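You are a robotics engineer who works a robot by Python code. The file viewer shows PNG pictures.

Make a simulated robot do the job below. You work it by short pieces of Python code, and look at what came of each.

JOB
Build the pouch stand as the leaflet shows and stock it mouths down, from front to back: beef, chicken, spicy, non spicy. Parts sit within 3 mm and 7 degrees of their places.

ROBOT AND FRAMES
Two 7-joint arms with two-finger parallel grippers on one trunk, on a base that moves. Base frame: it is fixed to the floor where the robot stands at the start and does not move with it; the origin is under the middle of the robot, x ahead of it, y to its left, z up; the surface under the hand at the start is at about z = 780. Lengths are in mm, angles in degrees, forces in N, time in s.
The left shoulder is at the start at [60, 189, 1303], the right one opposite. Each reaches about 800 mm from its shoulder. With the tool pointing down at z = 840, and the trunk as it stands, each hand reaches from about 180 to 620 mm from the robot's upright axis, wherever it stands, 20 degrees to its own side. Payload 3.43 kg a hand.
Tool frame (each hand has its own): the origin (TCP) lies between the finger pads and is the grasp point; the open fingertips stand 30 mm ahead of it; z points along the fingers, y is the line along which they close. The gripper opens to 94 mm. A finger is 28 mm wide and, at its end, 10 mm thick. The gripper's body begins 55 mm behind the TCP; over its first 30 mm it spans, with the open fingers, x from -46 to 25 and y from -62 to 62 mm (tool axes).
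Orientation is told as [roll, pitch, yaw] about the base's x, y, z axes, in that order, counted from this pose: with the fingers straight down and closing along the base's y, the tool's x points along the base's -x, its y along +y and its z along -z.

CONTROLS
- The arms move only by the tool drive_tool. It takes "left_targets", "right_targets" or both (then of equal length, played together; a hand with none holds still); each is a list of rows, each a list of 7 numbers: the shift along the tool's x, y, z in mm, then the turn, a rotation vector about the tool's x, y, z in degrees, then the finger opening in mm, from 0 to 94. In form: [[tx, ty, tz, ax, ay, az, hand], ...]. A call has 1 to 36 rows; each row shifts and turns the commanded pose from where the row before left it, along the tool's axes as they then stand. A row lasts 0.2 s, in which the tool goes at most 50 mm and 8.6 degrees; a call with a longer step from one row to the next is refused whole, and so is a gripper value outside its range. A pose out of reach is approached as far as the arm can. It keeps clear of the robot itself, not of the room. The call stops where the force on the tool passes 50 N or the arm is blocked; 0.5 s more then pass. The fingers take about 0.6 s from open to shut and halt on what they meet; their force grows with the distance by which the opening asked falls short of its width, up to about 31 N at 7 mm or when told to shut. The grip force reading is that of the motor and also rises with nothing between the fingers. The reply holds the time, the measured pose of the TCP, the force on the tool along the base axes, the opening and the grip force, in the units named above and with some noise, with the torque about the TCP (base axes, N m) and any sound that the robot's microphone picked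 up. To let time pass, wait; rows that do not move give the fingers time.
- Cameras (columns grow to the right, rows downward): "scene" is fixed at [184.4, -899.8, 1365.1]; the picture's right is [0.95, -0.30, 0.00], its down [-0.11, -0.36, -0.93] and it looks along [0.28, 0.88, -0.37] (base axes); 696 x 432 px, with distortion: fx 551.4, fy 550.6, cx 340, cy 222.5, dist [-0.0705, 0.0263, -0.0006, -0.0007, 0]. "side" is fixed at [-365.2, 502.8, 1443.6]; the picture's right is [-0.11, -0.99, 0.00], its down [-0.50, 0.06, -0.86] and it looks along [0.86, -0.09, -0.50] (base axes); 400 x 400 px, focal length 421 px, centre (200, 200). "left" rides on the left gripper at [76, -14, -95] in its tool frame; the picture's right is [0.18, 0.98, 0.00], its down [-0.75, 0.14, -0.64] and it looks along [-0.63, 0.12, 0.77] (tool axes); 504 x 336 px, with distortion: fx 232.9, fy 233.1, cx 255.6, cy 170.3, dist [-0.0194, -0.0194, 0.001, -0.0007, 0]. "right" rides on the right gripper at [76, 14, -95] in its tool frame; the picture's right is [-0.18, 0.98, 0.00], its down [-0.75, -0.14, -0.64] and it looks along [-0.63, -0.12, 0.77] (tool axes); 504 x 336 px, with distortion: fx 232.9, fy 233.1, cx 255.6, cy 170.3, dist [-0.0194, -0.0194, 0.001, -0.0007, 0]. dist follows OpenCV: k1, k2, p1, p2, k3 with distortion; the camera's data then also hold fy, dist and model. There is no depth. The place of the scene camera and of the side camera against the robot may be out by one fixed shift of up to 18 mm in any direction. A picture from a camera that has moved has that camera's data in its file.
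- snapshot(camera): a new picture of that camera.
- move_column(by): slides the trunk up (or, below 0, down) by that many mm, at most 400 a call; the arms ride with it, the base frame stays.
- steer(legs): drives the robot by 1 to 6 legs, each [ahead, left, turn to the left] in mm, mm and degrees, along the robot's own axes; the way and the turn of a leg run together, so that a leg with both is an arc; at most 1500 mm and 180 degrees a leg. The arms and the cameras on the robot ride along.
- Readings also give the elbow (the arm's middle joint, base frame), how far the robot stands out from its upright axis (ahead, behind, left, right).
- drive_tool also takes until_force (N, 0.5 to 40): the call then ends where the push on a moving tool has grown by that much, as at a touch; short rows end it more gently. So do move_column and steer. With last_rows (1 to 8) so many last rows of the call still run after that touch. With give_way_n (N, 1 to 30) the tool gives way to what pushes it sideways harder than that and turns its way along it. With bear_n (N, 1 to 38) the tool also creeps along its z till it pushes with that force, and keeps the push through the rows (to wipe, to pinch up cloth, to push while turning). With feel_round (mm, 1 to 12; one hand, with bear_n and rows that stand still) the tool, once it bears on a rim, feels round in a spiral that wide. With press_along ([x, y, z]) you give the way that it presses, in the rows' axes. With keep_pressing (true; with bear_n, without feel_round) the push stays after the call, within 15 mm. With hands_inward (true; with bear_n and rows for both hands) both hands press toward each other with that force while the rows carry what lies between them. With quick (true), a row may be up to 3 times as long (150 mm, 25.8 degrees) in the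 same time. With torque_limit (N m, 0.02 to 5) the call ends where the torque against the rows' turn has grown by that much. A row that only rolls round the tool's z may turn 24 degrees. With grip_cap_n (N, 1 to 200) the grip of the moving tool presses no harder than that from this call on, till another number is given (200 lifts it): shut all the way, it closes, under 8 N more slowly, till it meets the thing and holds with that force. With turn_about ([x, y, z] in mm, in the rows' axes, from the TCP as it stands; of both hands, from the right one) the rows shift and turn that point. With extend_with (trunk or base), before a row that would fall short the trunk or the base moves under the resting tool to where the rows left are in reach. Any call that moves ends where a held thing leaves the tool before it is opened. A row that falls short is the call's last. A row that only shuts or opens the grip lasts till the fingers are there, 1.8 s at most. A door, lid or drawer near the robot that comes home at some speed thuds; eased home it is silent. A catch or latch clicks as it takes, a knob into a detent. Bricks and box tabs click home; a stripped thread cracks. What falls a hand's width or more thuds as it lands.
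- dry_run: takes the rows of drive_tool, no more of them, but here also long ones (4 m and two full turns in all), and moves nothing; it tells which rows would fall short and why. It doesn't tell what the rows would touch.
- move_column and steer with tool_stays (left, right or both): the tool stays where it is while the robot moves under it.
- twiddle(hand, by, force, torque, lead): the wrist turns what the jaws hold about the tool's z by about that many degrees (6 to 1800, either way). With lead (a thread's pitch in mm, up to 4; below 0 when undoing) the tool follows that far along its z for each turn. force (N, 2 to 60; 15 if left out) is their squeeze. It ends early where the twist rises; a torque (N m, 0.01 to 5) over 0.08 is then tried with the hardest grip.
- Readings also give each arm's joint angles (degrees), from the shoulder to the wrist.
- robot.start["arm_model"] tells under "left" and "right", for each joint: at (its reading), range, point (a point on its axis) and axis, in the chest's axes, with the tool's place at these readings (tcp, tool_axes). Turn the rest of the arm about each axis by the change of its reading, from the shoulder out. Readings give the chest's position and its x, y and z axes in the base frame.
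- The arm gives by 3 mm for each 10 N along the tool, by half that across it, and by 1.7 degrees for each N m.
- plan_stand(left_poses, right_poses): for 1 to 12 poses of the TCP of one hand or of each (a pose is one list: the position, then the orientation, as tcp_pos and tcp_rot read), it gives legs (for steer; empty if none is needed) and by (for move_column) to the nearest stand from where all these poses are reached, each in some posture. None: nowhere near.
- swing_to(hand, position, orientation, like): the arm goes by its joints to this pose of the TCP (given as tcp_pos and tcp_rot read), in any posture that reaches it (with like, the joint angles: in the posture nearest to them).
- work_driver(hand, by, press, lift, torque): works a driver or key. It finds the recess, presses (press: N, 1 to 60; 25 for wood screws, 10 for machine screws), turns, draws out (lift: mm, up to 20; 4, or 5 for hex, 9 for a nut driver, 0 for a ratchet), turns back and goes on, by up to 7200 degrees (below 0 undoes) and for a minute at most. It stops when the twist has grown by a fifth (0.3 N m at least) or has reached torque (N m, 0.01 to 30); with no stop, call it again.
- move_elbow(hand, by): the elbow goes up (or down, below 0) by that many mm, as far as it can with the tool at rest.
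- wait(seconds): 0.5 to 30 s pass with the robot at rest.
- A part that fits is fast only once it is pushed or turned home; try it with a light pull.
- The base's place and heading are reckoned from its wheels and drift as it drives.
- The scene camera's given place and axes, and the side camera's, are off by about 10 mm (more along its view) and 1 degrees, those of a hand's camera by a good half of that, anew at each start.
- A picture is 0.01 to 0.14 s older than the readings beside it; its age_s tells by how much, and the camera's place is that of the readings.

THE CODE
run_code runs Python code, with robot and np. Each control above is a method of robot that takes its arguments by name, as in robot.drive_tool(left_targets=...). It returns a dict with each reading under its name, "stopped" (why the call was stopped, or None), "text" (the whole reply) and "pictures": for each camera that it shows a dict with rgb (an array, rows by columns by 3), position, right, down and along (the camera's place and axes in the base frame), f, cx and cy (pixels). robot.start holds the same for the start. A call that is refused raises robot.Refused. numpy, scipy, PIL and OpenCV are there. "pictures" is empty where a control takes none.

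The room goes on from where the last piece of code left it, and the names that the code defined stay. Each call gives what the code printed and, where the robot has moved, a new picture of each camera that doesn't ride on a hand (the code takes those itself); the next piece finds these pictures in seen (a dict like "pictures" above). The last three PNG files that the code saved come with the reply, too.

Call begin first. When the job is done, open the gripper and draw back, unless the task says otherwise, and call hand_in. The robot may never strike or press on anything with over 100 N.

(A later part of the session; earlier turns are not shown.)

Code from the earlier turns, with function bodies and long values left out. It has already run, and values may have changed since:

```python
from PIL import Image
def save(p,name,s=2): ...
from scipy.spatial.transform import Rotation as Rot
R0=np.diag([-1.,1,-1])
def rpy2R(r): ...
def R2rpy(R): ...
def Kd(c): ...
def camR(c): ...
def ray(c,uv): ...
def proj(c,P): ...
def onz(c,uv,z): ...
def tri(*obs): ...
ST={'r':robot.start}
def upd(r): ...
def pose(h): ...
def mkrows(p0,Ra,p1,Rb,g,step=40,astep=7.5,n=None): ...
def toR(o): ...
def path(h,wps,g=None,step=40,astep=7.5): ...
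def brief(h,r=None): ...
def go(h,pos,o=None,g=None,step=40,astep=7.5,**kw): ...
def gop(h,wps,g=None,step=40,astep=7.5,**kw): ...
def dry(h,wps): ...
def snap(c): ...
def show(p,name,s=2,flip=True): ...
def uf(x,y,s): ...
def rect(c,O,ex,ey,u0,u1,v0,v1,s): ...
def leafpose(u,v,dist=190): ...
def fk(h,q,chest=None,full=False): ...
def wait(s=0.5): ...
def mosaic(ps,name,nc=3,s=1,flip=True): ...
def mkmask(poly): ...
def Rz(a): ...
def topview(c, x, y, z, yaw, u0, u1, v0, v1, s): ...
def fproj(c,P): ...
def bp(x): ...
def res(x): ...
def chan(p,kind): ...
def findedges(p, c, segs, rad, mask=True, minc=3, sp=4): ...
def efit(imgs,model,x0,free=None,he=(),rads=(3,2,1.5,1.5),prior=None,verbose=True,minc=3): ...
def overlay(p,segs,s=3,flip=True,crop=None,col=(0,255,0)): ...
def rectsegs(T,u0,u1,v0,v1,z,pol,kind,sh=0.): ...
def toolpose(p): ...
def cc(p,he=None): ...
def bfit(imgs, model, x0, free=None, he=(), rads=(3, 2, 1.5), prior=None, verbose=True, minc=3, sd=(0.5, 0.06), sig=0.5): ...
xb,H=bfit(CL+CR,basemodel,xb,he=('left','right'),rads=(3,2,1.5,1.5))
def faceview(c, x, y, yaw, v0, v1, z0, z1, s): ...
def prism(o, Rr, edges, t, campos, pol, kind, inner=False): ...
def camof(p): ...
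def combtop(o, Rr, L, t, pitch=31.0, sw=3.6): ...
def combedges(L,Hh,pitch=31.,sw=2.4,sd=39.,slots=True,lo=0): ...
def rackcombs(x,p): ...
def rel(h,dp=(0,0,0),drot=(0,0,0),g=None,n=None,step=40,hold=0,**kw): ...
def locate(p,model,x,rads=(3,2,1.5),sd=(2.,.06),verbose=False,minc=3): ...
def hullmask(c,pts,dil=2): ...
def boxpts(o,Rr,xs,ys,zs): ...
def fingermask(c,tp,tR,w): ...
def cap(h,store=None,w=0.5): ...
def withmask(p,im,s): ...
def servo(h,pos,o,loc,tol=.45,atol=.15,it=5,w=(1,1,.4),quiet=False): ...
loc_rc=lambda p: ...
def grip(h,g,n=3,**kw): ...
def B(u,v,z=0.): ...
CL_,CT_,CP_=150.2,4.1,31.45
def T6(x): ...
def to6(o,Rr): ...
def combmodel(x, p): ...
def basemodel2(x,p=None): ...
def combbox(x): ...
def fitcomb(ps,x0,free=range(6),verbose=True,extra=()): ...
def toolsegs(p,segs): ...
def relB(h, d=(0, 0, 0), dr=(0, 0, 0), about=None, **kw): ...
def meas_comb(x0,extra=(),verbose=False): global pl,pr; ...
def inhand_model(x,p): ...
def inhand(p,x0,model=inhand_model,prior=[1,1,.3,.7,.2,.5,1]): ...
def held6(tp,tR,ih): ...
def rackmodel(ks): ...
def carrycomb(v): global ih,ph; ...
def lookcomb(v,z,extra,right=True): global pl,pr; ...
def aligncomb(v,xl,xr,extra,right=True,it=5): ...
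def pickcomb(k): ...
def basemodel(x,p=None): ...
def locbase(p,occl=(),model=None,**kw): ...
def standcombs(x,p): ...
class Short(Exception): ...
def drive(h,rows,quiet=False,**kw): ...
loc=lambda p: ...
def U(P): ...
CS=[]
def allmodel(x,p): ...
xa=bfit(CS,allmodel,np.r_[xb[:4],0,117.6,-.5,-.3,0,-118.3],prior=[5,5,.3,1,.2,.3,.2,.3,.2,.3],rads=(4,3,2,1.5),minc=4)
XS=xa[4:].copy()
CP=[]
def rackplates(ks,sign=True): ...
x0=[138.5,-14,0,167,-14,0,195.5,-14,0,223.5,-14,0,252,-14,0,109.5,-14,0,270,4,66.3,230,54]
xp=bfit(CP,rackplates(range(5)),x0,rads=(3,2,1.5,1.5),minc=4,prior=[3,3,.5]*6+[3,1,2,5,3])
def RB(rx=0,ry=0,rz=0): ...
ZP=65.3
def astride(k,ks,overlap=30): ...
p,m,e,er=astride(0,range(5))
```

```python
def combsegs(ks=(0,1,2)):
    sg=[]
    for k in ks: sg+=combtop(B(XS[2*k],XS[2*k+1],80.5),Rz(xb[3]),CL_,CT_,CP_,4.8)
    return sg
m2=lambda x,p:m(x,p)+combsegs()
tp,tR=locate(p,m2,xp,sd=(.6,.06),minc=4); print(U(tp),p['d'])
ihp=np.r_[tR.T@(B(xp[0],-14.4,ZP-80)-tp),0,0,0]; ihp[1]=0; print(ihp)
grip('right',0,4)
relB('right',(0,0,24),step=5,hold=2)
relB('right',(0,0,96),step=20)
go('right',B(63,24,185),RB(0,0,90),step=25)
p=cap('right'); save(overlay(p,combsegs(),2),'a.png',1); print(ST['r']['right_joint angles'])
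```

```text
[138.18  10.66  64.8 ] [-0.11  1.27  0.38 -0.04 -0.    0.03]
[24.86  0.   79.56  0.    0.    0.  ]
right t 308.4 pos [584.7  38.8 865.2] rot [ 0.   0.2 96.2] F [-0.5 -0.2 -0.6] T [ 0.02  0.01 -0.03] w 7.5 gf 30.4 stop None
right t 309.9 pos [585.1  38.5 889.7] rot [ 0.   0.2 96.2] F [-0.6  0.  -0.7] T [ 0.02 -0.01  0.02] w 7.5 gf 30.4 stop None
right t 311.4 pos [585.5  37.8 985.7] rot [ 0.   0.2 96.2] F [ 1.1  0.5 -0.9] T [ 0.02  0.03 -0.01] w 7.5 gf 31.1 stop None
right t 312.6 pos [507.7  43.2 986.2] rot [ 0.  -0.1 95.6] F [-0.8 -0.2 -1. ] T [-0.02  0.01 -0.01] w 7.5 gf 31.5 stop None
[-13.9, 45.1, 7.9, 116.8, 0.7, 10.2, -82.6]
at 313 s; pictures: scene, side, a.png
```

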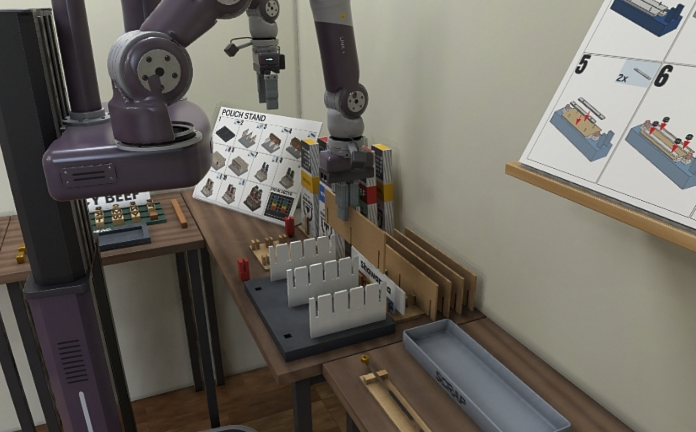

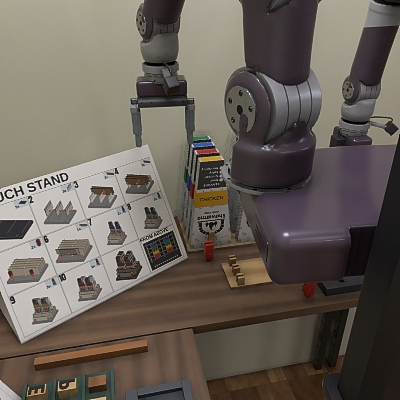

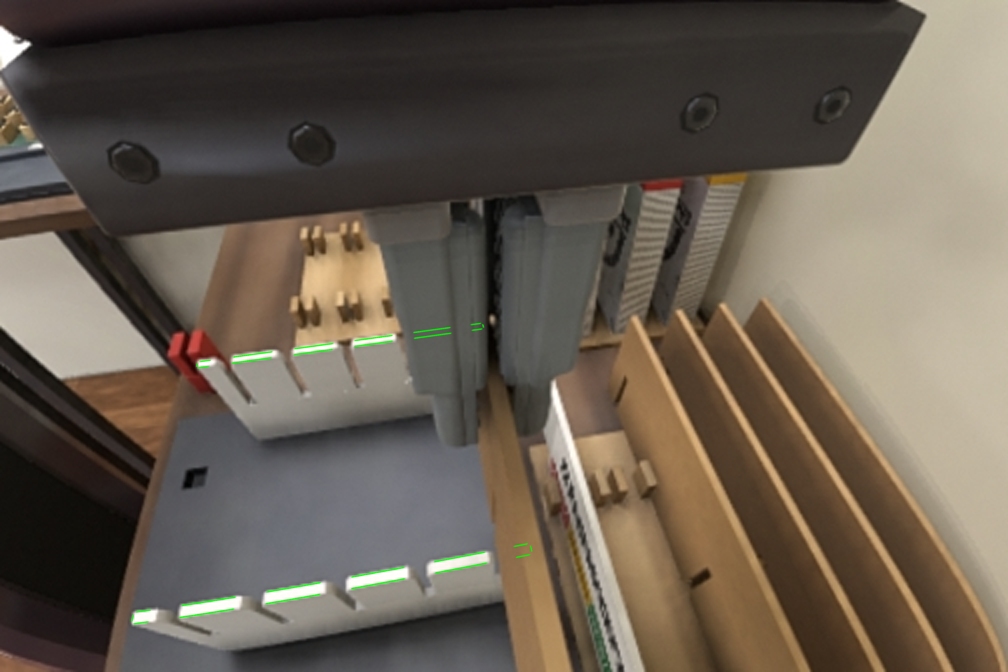

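```python
gop('left',[(B(-30,250,240),RB(0,0,-10)),(B(-30,165,175),RB(0,0,-20))],step=30); print(ST['r']['left_joint angles'])
pl=cap('left'); pr=cap('right',w=0)
def platemodel(x,p):
    # origin bottom centre; rotation relative to a plate lying along v
    o,Rr=T6(x); Rr=Rr@Rz(90); e=[(-135.1,4,-135.1,77,(-1,0)),(135.1,4,135.1,77,(1,0)),(-132,80,-10,80,(0,1)),(45,80,132,80,(0,1))]
    for a,b_ in[(-132,-124),(-112,-6),(6,112),(124,132)]: e.append((a,0,b_,0,(0,-1)))
    for k in(-118,0,118): e+=[(k-2.4,7,k-2.4,36,(1,0)),(k+2.4,7,k+2.4,36,(-1,0))]
    return prism(o,Rr,e,4.,camof(p),0,'rb')
def platebox(x):
    o,Rr=T6(x); return boxpts(o,Rr,(-2,2),np.linspace(-135,135,11),(0,80))
def standmodel(x,p): return basemodel(xb)+combsegs()
def locstand(p,occl=(),sd=(.8,.06),ks=(0,1,2)):
    m0=p['mask']; m=m0.copy()
    for pts in occl: m|=hullmask(cc(p),pts,1)
    mb=m.copy()
    p['mask']=m; r=locate(p,lambda x,p:basemodel(xb)+combsegs(ks),xb,sd=sd,minc=5); p['mask']=m0; p.pop('_cp',None); return r
def heldplate(tp,tR,ih): return to6(tp+tR@ih[:3],tR@R0@Rz(-90)@Rot.from_euler('xyz',ih[3:6],degrees=True).as_matrix())
x_=heldplate(*toolpose(pr),ihp); tp,tR=locstand(pr,[platebox(x_)]); x_=heldplate(tp,tR,ihp); print(x_,pr['d'])
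locstand(pl,[platebox(x_)]); print(pl['d'])
save(overlay(pl,combsegs()+platemodel(x_,pl),3),'a.png',1)
Image.fromarray(rect(cc(pl),B(x_[0]-2,0,0),-Rz(xb[3])[:,1],np.array([0,0,1.]),-150,150,30,200,4)).save('b.png')
```

```text
left t 316.1 pos [400.9 173.9 975.7] rot [  0.2  -0.2 -13.7] F [0.1 1.  0. ] T [-0.04  0.04  0.05] w 93.9 gf 0.1 stop None
[-36.4, 18.5, 51.2, 103.5, -2.9, 6.8, 25.8]
[ 61.48  -0.91 105.89   0.12   0.21  -0.31] [-0.05  0.17  0.22  0.01  0.01 -0.03]
[-0.57  0.09 -0.32  0.02  0.03  0.01]
at 317 s; pictures: scene, side, a.png, b.png
```

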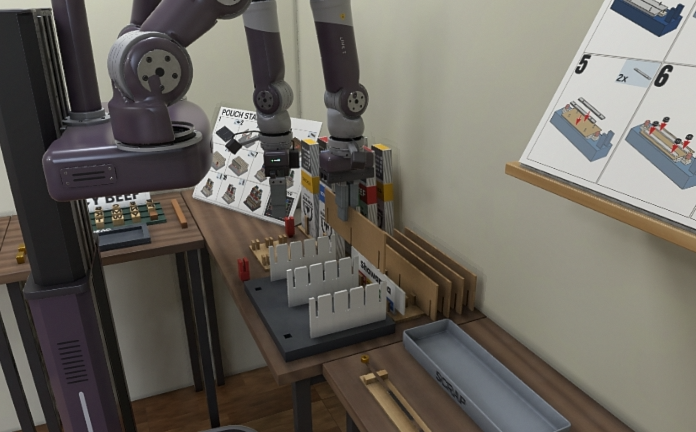

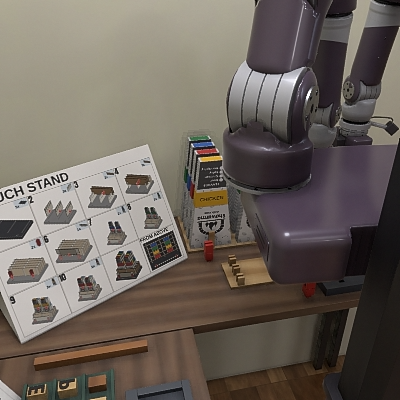

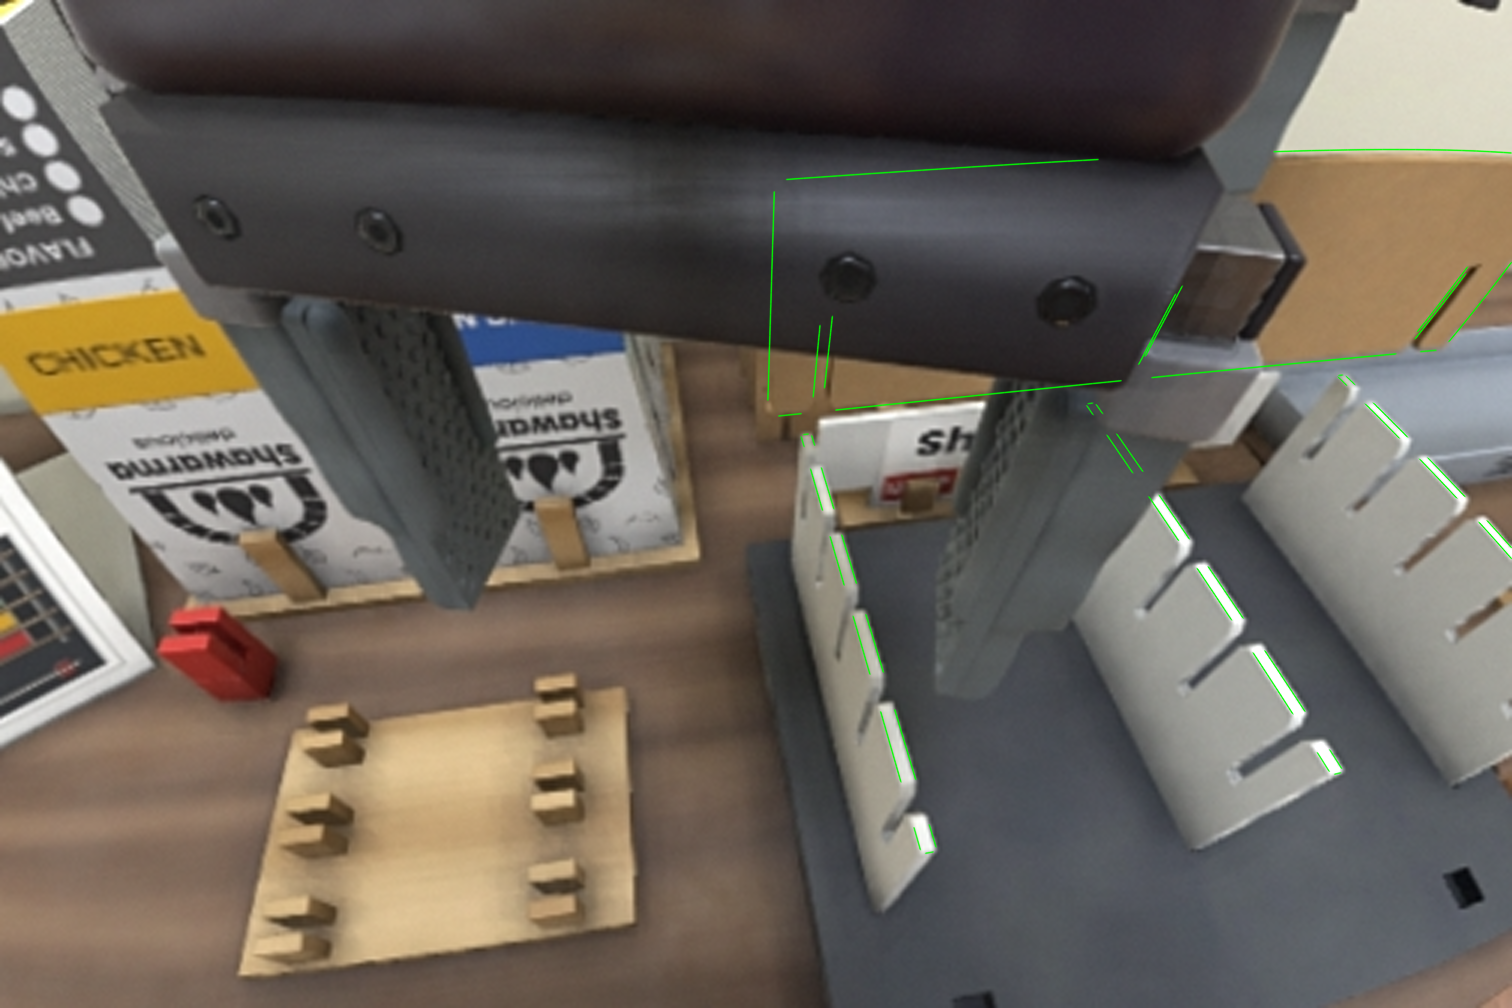

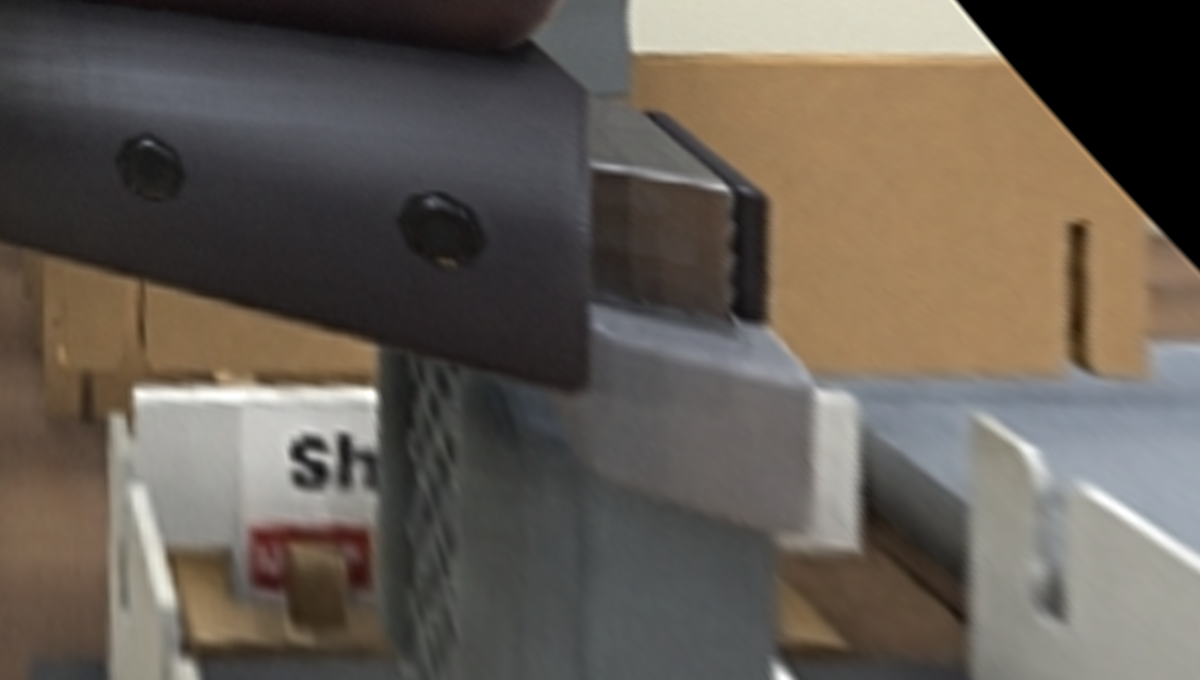

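```python
def lookplate(ih,extra=()):
    global pr
    pr=cap('right'); x_=heldplate(*toolpose(pr),ih); tp,tR=locstand(pr,[platebox(x_)]+list(extra)); x_=heldplate(tp,tR,ih); print('  plate',x_,pr['d'][:3]); return x_
def alignplate(ih,u,v,z,extra=(),it=4):
    for i in range(it+1):
        x_=lookplate(ih,extra); e=np.array([u,v,z])-x_[:3]; er=-x_[3:6]
        if (abs(e[0])<.6 and abs(e[1])<.7 and abs(e[2])<2 and np.abs(er).max()<.3) or i==it: return x_
        k=1 if i==0 else .8; er[np.abs(er)<.15]=0
        relB('right',e*k,er*k,about=T6(x_)[0],step=8,quiet=True)
x_=alignplate(ihp,62.8,-.1,86)
r=relB('right',(0,0,-30),step=4,until_force=4)
x_=lookplate(ihp); pl=cap('left',w=0); locstand(pl,[platebox(x_)]); save(overlay(pl,platemodel(x_,pl),3),'a.png',1); show(pr,'b.png',2)
```

```text
plate [ 61.38  -0.83 106.01   0.11   0.2   -0.3 ] [-0.03  0.15  0.24]
  plate [63.27  0.75 85.46  0.39 -0.39  0.15] [-1.11  0.21 -0.71]
  plate [63.    0.53 85.31  0.02 -0.08  0.14] [-0.54  0.86 -0.68]
right t 322.0 pos [508.5  44.7 937.4] rot [-0.1  0.  96.1] F [-0.5 -0.7 -0.7] T [-0.01  0.03 -0.02] w 7.5 gf 31.3 stop None
  plate [62.86 -0.15 56.41 -0.01 -0.1   0.14] [ 0.25 -0.04 -0.3 ]
at 323 s; pictures: scene, side, a.png, b.png
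```

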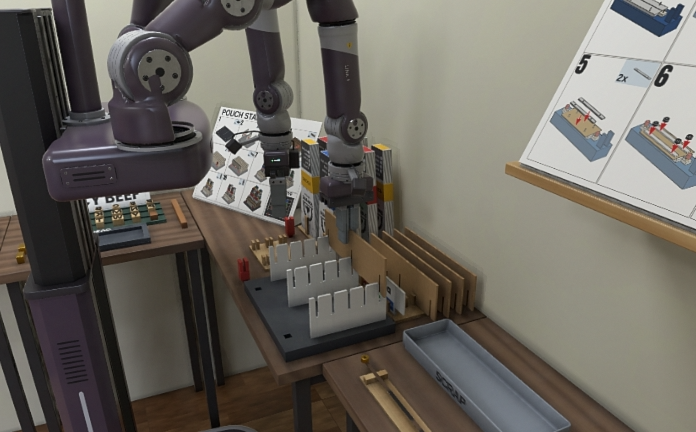

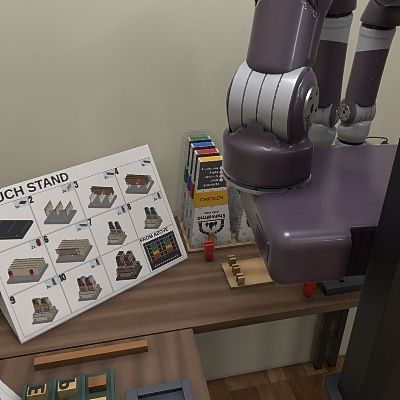

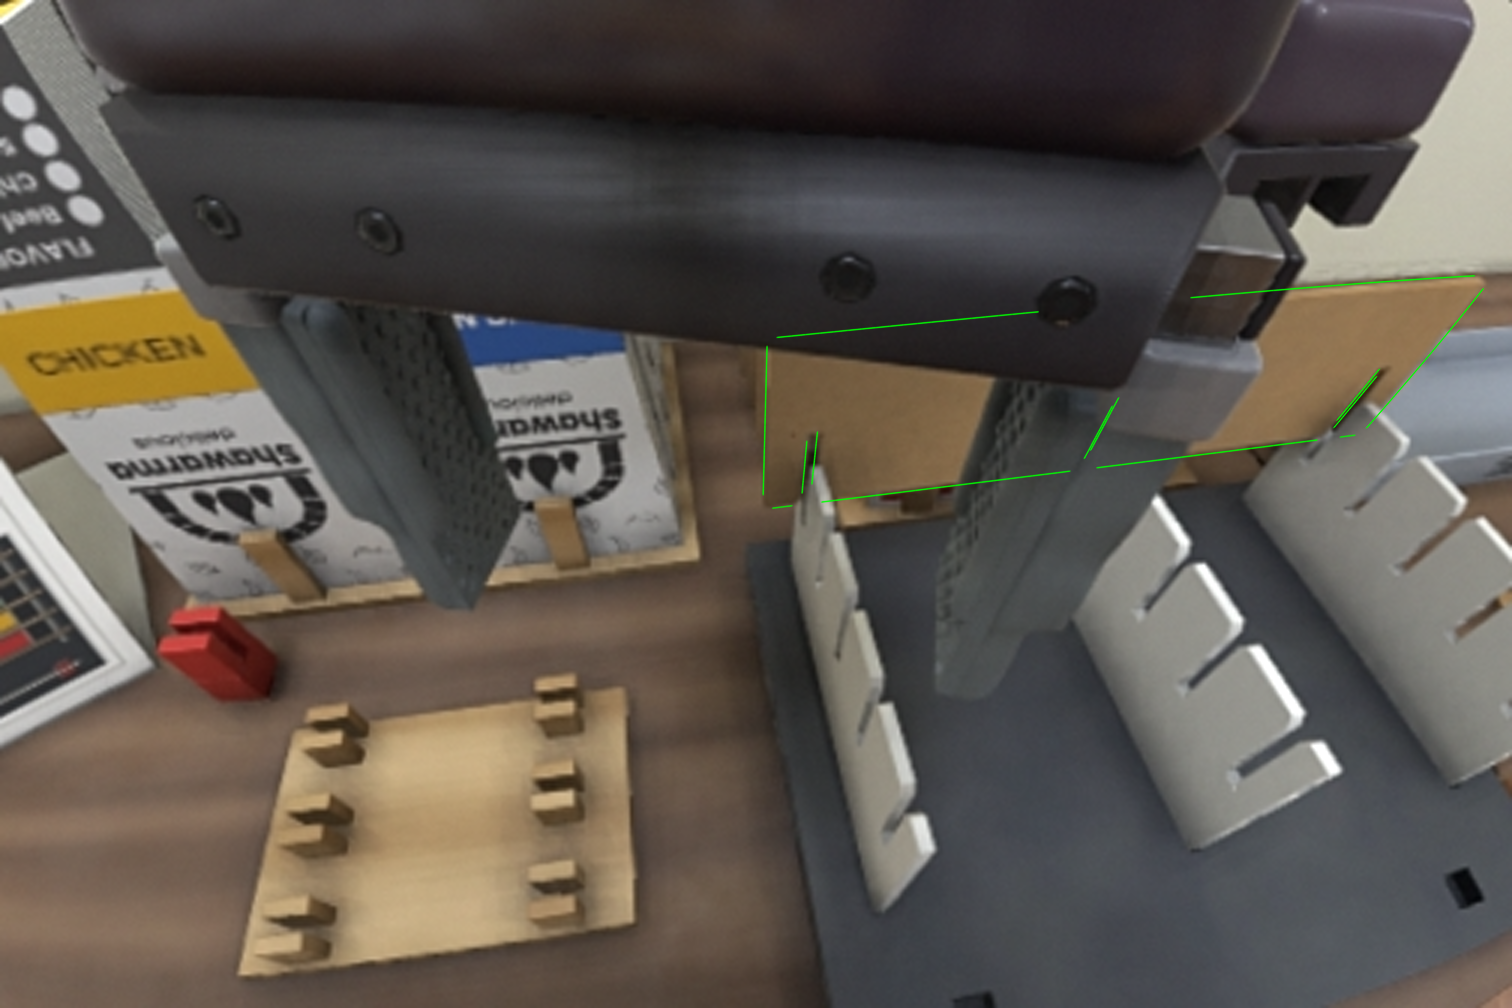

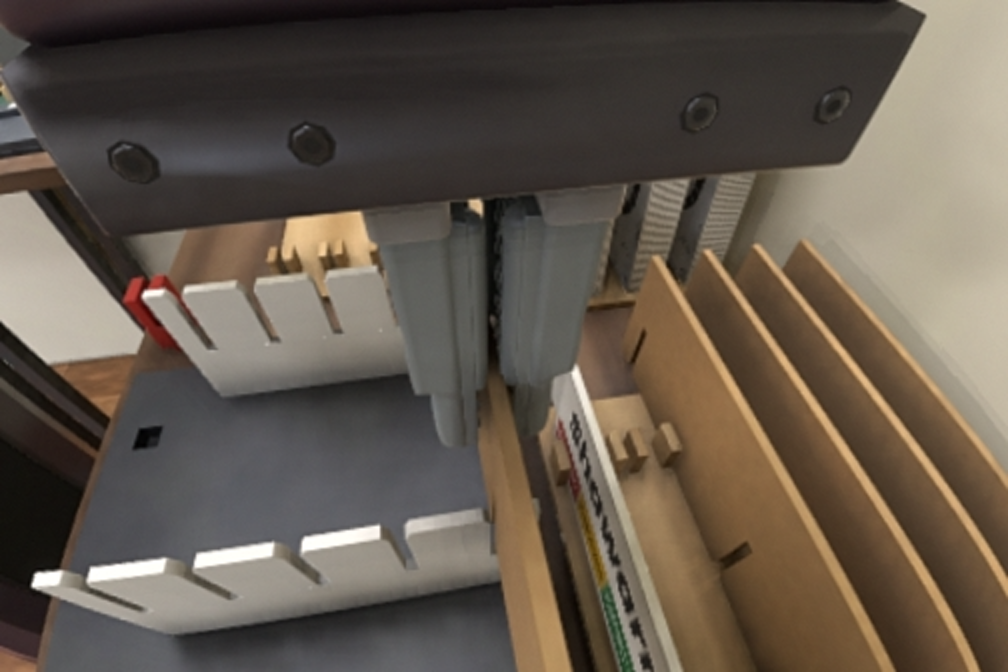

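```python
r=relB('right',(0,0,-62),step=4,until_force=6)
x_=lookplate(ihp); pl=cap('left',w=0); locstand(pl,[platebox(x_)]); save(overlay(pl,platemodel(x_,pl),3),'a.png',1); show(pr,'b.png',2)
```

```text
right t 326.3 pos [509.9  44.6 882.3] rot [-0.1  0.  96. ] F [0.  0.4 0.6] T [ 0.01  0.01 -0.05] w 7.5 gf 30.8 stop stopped in row 16 (right hand): the force on the tool changed by as much as was asked; the commanded pose now lies on the row's line, as far along as the tool got
  plate [63.59 -1.04  1.79  0.1  -0.07  0.07] [ 0.31 -1.85 -0.23]
at 327 s; pictures: scene, side, a.png, b.png
```

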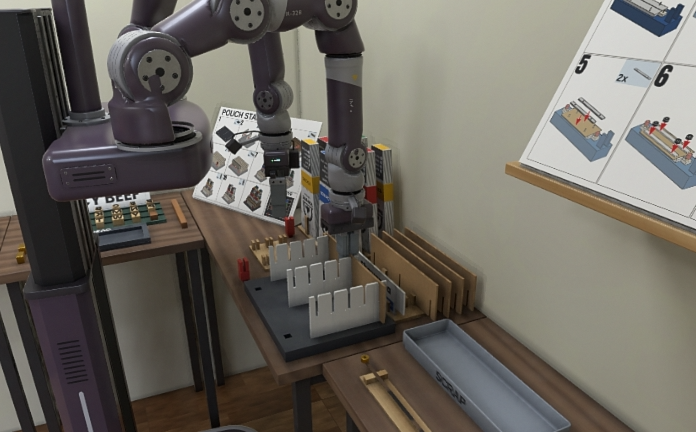

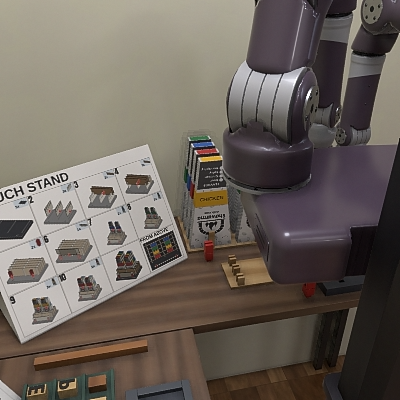

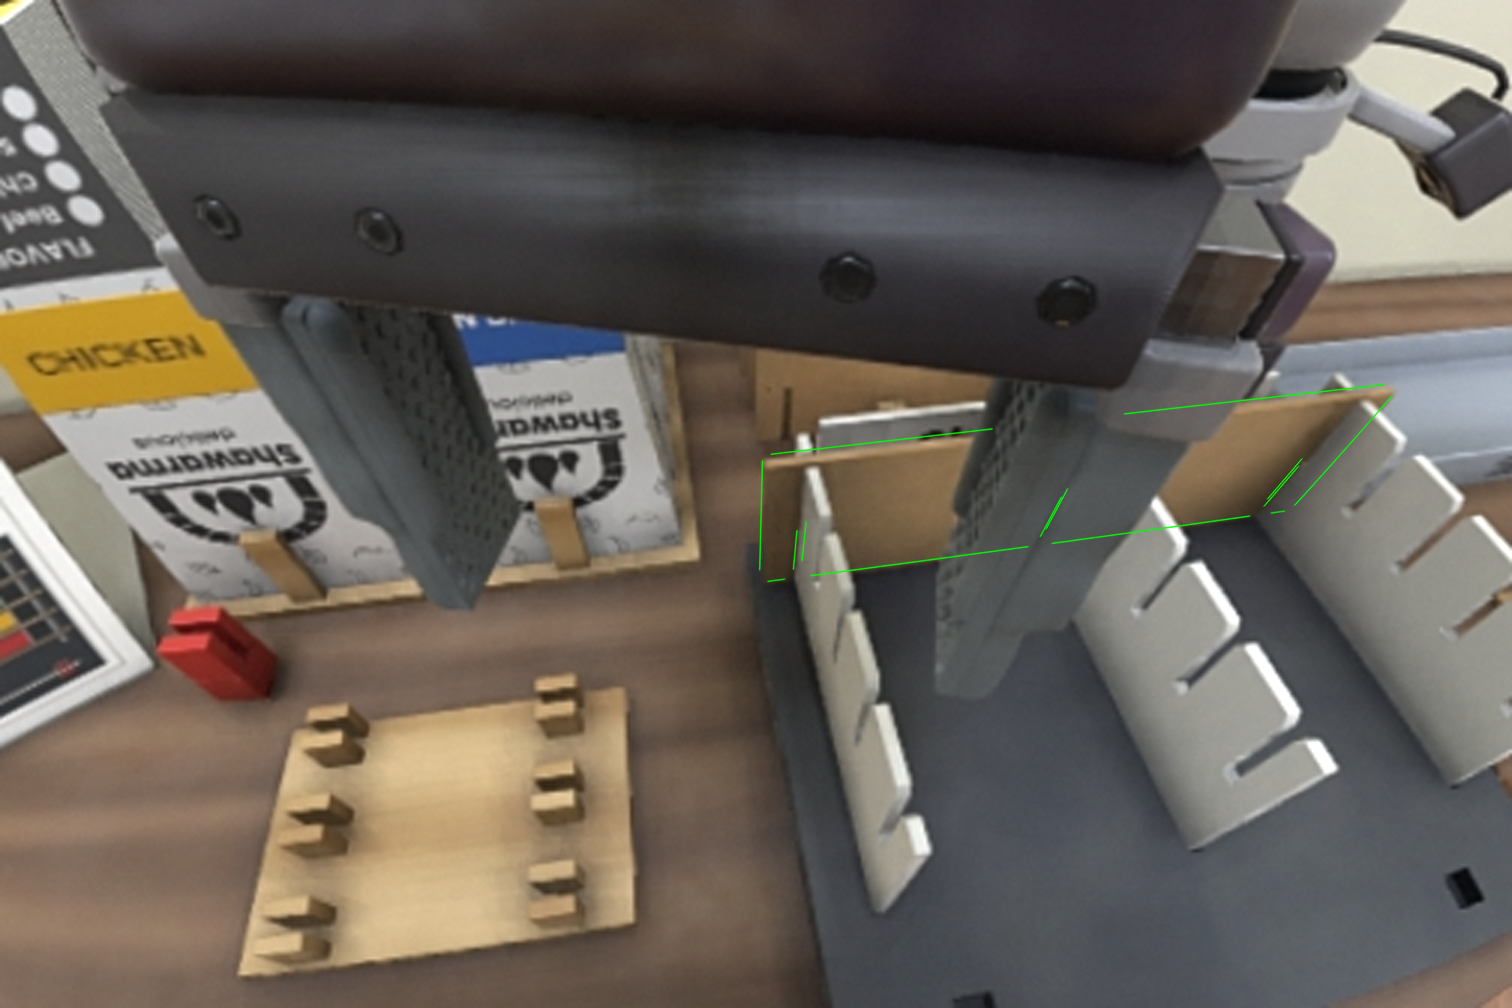

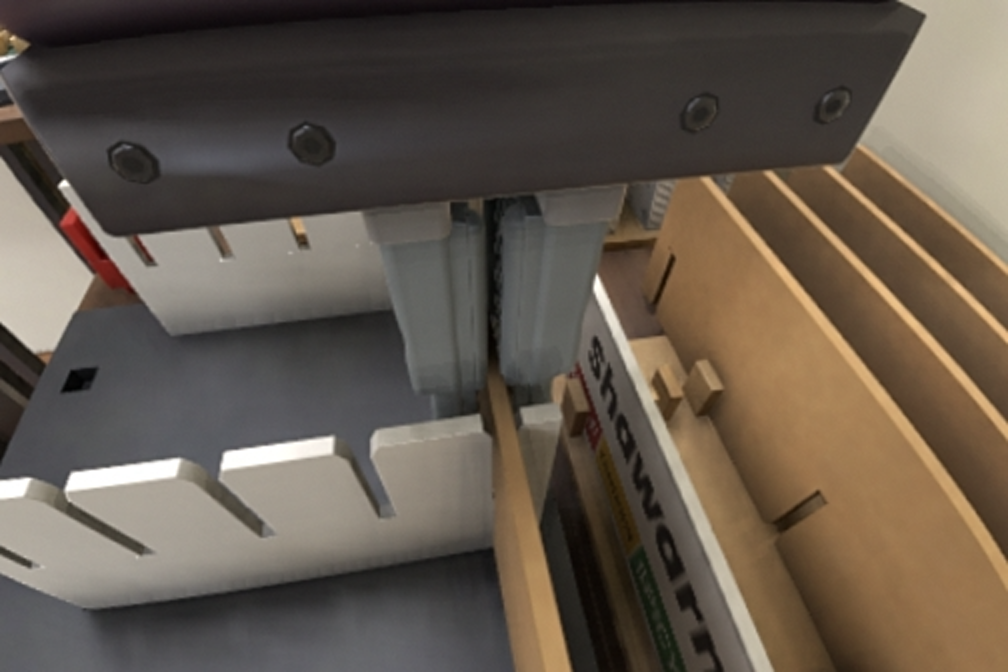

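```python
PLACED=[]
def release_plate(u):
    drive('right',[[0,0,0,0,0,0,g] for g in (5,9,12,14,14)],quiet=True); relB('right',(0,0,40),step=10,quiet=True); relB('right',(0,0,50),quiet=True); PLACED.append(u)
def standfit(ps):
    global XS
    def mm(x,p):
        sg=basemodel(xb)
        for k in range(3): sg+=combtop(B(x[2*k],x[2*k+1],x[6]),Rz(xb[3]),CL_,CT_,CP_,4.8)
        for j,u in enumerate(PLACED):
            sg+=rectsegs(T6([x[7+2*j],0,x[8+2*j],0,0,0]),-2.1,2.1,-135,135,0,1,'rb',1.)[:2]
        return sg
    x0=np.r_[XS,80.5,np.array([[u,80.5] for u in PLACED]).ravel()]
    x=bfit(ps,mm,x0,prior=[.3,1.5,.3,1.5,.3,1.5,.3]+[1,2]*len(PLACED),rads=(3,2,1.5),minc=5); XS=x[:6].copy(); return x,mm
release_plate(62.9)
pr=cap('right'); pl=cap('left',w=0); x,mm=standfit([pr,pl]); save(overlay(pr,mm(x,pr),2),'b.png',1)
gop('right',[(B(167,10,160),RB(0,0,90)),(B(167,10,112),None)],g=14)
p,m,e,er=astride(1,range(1,5)); save(overlay(p,m(xp,p),2),'a.png',1)
```

```text
n [180, 161] mad [0.17 0.33]
 x [  -0.07  116.74   -0.29   -0.28    0.02 -117.2    80.67   62.49   80.3 ]
 sd [0.24 0.24 0.26 0.21 0.29 0.47 0.21 0.22 0.43]
right t 332.7 pos [612.4  40.4 914.3] rot [ 0.2  0.  96. ] F [-0.3  0.1  0.3] T [ 0.   -0.01  0.02] w 14.1 gf 0.0 stop None
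  err [ 1.1  -0.2  -2.48] [ 0.02 -0.14 -0.19]
  err [-0.07 -0.79 -0.07] [ 0.18  0.26 -0.16]
right t 336.5 pos [614.3  40.9 867.2] rot [-0.2  0.2 95.9] F [ 0.2  0.3 -0.7] T [ 0.   -0.02  0.  ] w 14.1 gf 0.1 stop None
  err [ 0.36 -0.32 -0.19] [ 0.22  0.29 -0.16]
at 337 s; pictures: scene, side, b.png, a.png
```

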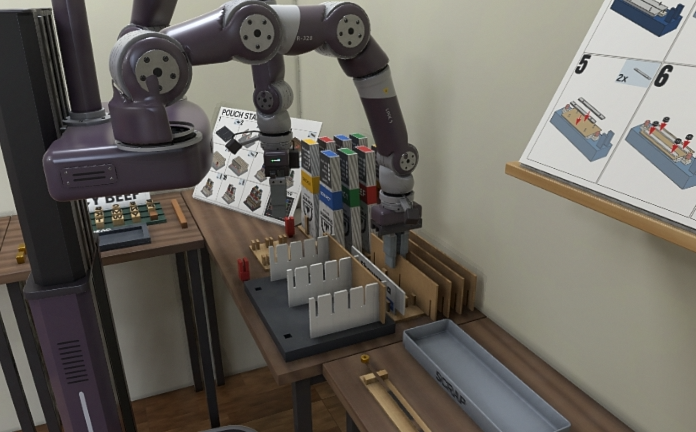

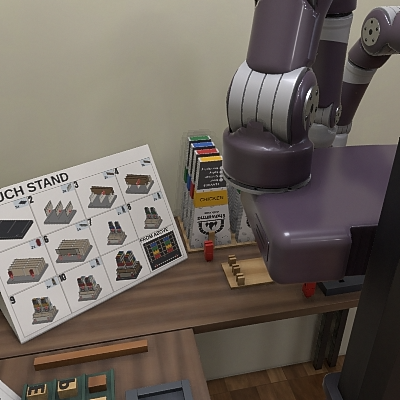

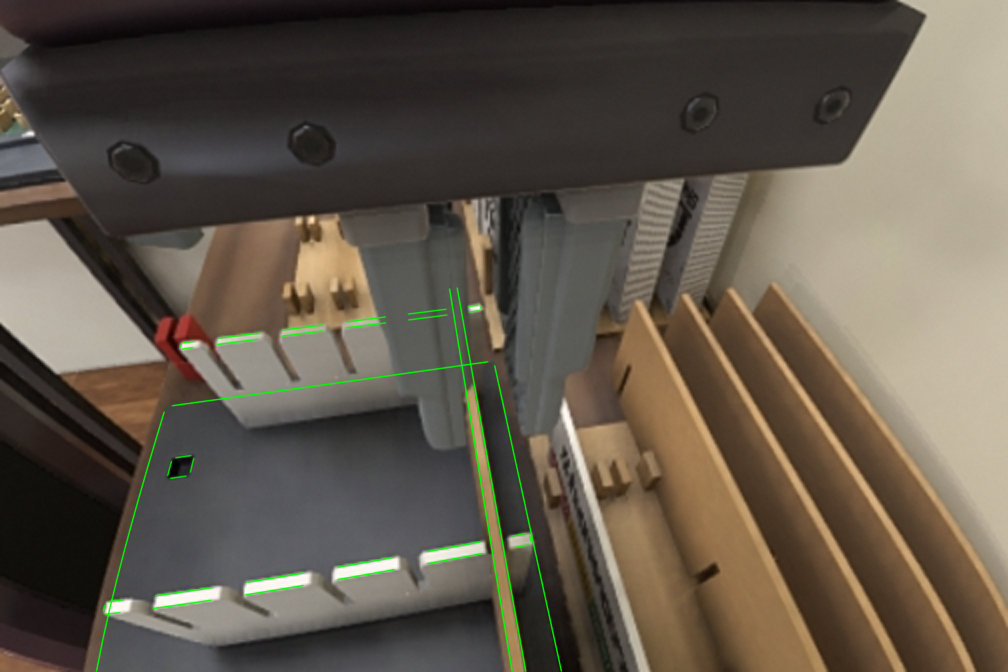

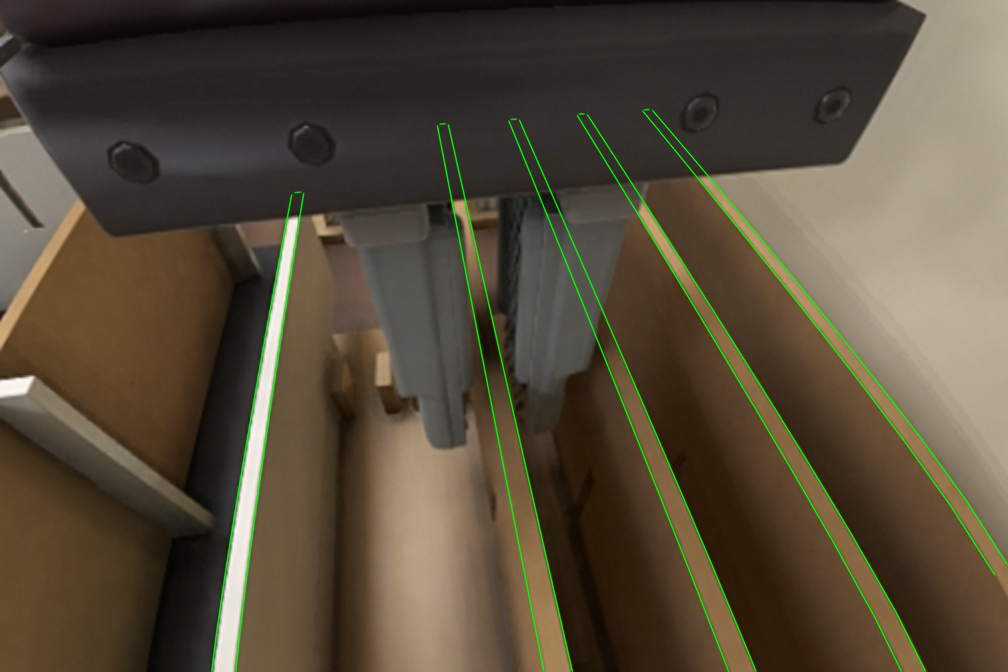

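```python
def takeplate(k,p,u):
    global ihp
    tp,tR=toolpose(p); ihp=np.r_[tR.T@(B(xp[3*k],-14.4,ZP-80)-tp),0,0,0]; ihp[1]=0; print(ihp)
    grip('right',0,4)
    relB('right',(0,0,24),step=5,hold=2)
    relB('right',(0,0,96),step=20,quiet=True)
    go('right',B(u,24,180),RB(0,0,90),step=25)
def leftcheck(x_):
    global pl
    pl=cap('left',w=0); locstand(pl,[platebox(x_)]+[platebox([u,0,0,0,0,0]) for u in PLACED if u<x_[0]])
    y=bfit([pl],platemodel,x_,free=[1,2,3],sd=(.01,.001),prior=[1,2,2,1,1,1],rads=(3,2,1.5),verbose=False); print('  left sees',y,pl['d'][:3]); return y
go('left',B(-70,215,200),RB(0,0,-30))
takeplate(1,p,31.4)
x_=alignplate(ihp,31.3,0,86)
y=leftcheck(x_); save(overlay(pl,combsegs()+platemodel(y,pl),3),'a.png',1)
```

```text
left t 337.8 pos [381.6 195.1 987.1] rot [  0.1   0.  -18.5] F [-0.1  0.3  0.4] T [-0.03  0.01  0.02] w 93.9 gf 0.0 stop None
   !! left hand out of reach, approached as far as the arm can: row 2 (row 2: the arm would meet the robot's body; short by 34.0 mm and 5.0 degrees)
Traceback (most recent call last):
  File "code66", line 13, in <module>
    go('left',B(-70,215,200),RB(0,0,-30))
    ~~^^^^^^^^^^^^^^^^^^^^^^^^^^^^^^^^^^^
  File "code3", line 38, in go
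    return drive(h,path(h,[(pos,o)],g,step,astep),**kw)
  File "code48", line 6, in drive
    if 'out of reach' in r['text']: raise Short()
                                    ^^^^^^^^^^^^^
Short
at 338 s; pictures: scene, side
```

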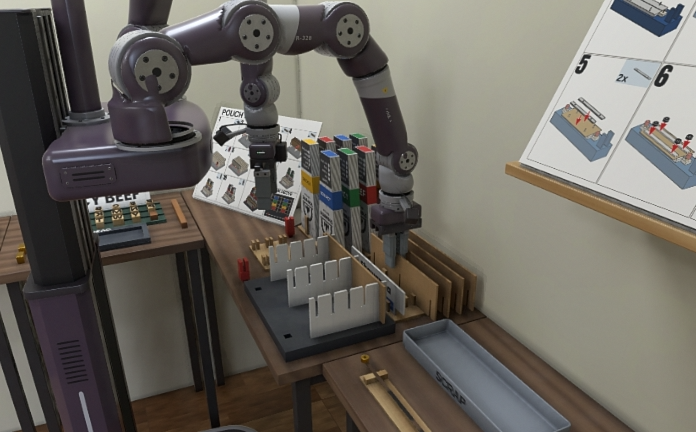

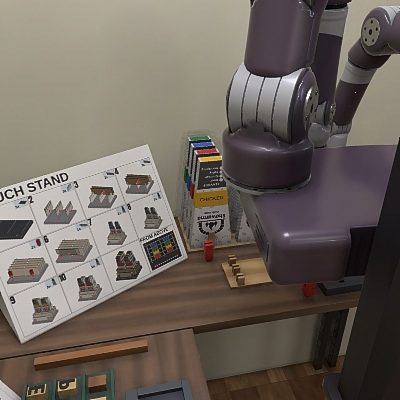

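```python
gop('left',[(B(-35,215,185),RB(0,0,-35)),(B(-35,225,190),RB(0,0,-55))]); print(ST['r']['left_joint angles'])
takeplate(1,p,31.4)
x_=alignplate(ihp,31.3,0,86)
y=leftcheck(x_); save(overlay(pl,combsegs()+platemodel(y,pl),3),'a.png',1)
```

```text
left t 339.3 pos [390.2 232.4 990. ] rot [  0.   -0.1 -49. ] F [-0.2  0.6  0.1] T [-0.04  0.    0.02] w 93.9 gf 0.1 stop None
[-26.2, 8.9, 51.5, 114.9, -0.2, 4.4, -22.4]
[24.01  0.   80.3   0.    0.    0.  ]
right t 340.4 pos [613.7  41.1 865.5] rot [-0.2  0.2 95.9] F [ 0.   0.8 -0.5] T [ 0.   -0.02  0.  ] w 7.6 gf 30.2 stop None
right t 341.9 pos [614.   39.9 890.3] rot [-0.2  0.1 95.9] F [-0.4 -0.3 -1.3] T [-0.01  0.    0.04] w 7.6 gf 31.1 stop None
right t 345.0 pos [475.6  41.4 979.4] rot [-0.1  0.  95.8] F [-0.3  0.5 -0.5] T [0.   0.03 0.03] w 7.6 gf 30.9 stop None
  plate [29.36  1.1  97.63  0.09 -0.02 -0.09] [-0.8  -0.41 -0.43]
  plate [31.69 -0.02 85.88  0.05 -0.02 -0.05] [-1.36  0.05 -0.52]
  left sees [31.69 -0.79 86.26  0.21 -0.02 -0.05] [-0.33  0.42 -0.07]
at 347 s; pictures: scene, side, a.png
```

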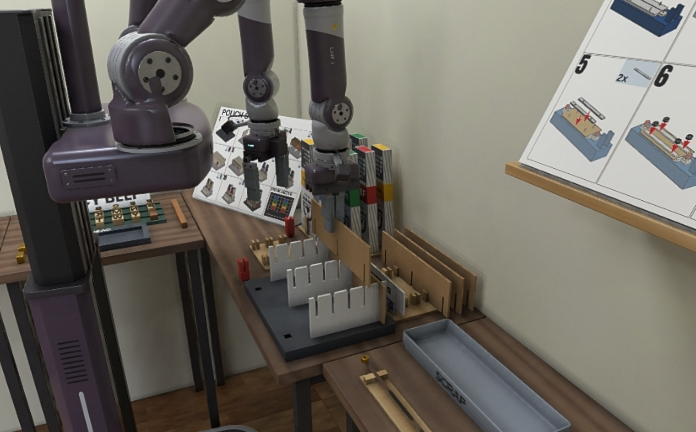

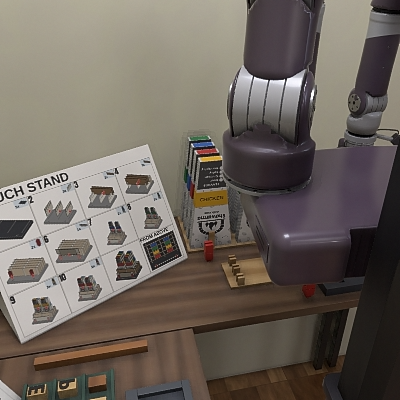

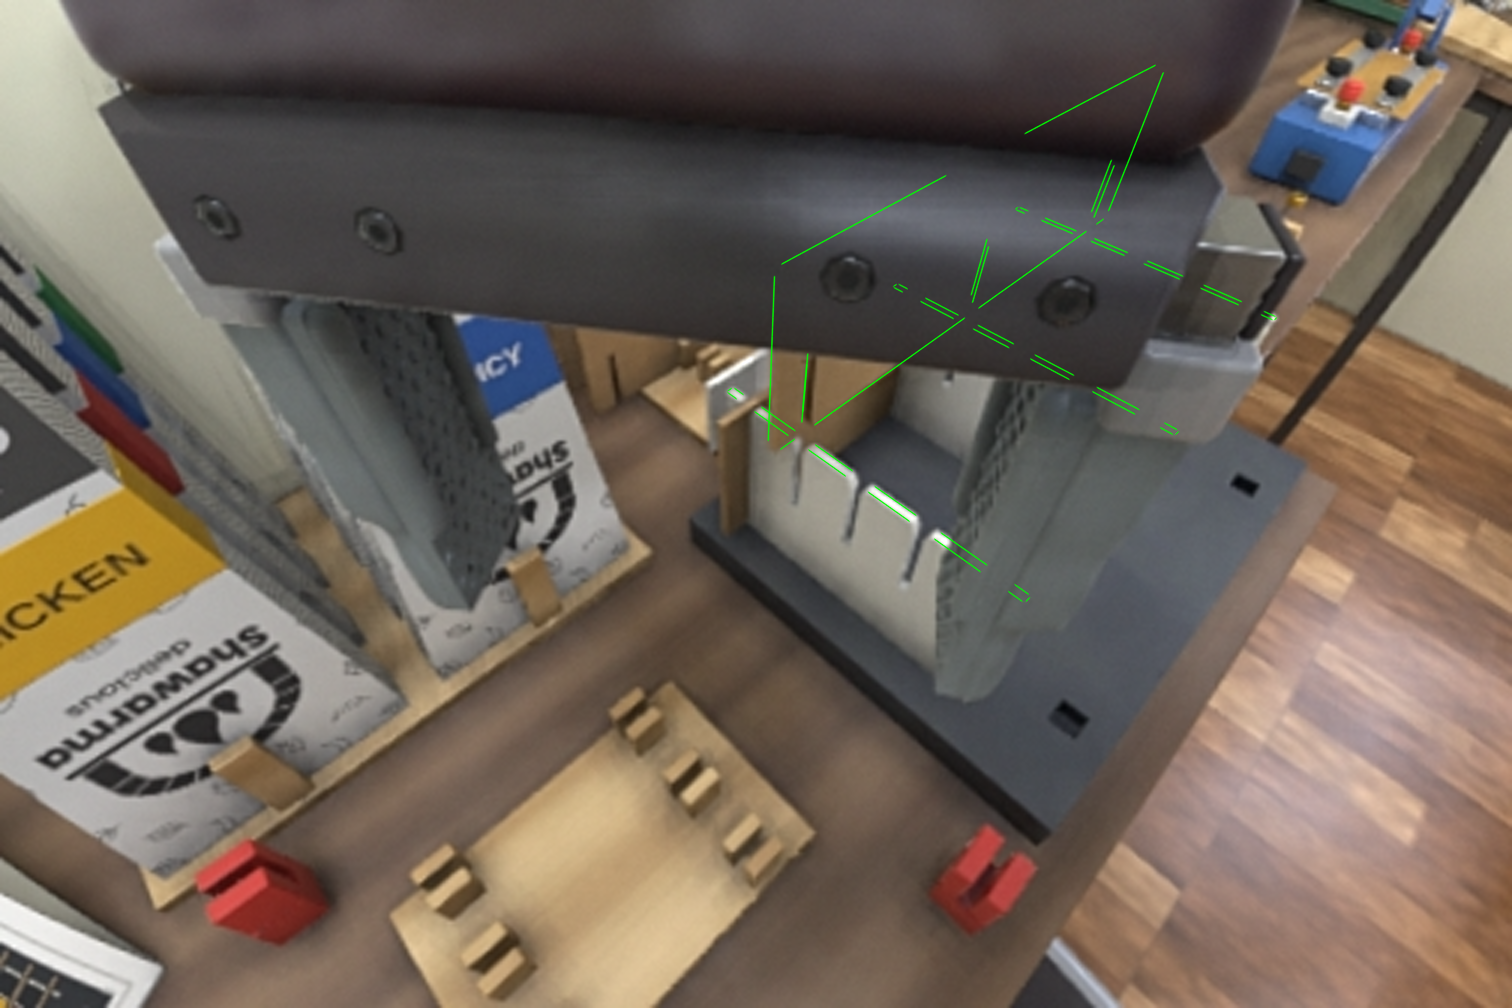

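```python
def lowerplate():
    r=relB('right',(0,0,-30),step=4,until_force=4)
    if r['stopped']: return r
    x_=lookplate(ihp)
    r=relB('right',(0,0,-62),step=4,until_force=6)
    x_=lookplate(ihp); return r
lowerplate(); show(pr,'b.png',2)
```

```text
right t 348.9 pos [478.2  40.3 936.9] rot [ 0.   0.1 95.8] F [ 0.1  1.  -0.8] T [ 0.01 -0.04  0.  ] w 7.6 gf 31.0 stop None
  plate [34.57 -1.09 59.49 -0.09 -0.05 -0.03] [ 1.72 -1.49  3.7 ]
right t 353.1 pos [478.4  40.8 883.5] rot [-0.1  0.  95.7] F [-0.8 -0.1 -1.2] T [-0.05  0.   -0.04] w 7.6 gf 31.0 stop stopped in row 16 (right hand): the force on the tool changed by as much as was asked; the commanded pose now lies on the row's line, as far along as the tool got
  plate [32.32 -0.51  2.59  0.04 -0.07 -0.09] [ 0.28 -0.7   0.53]
at 354 s; pictures: scene, side, b.png
```

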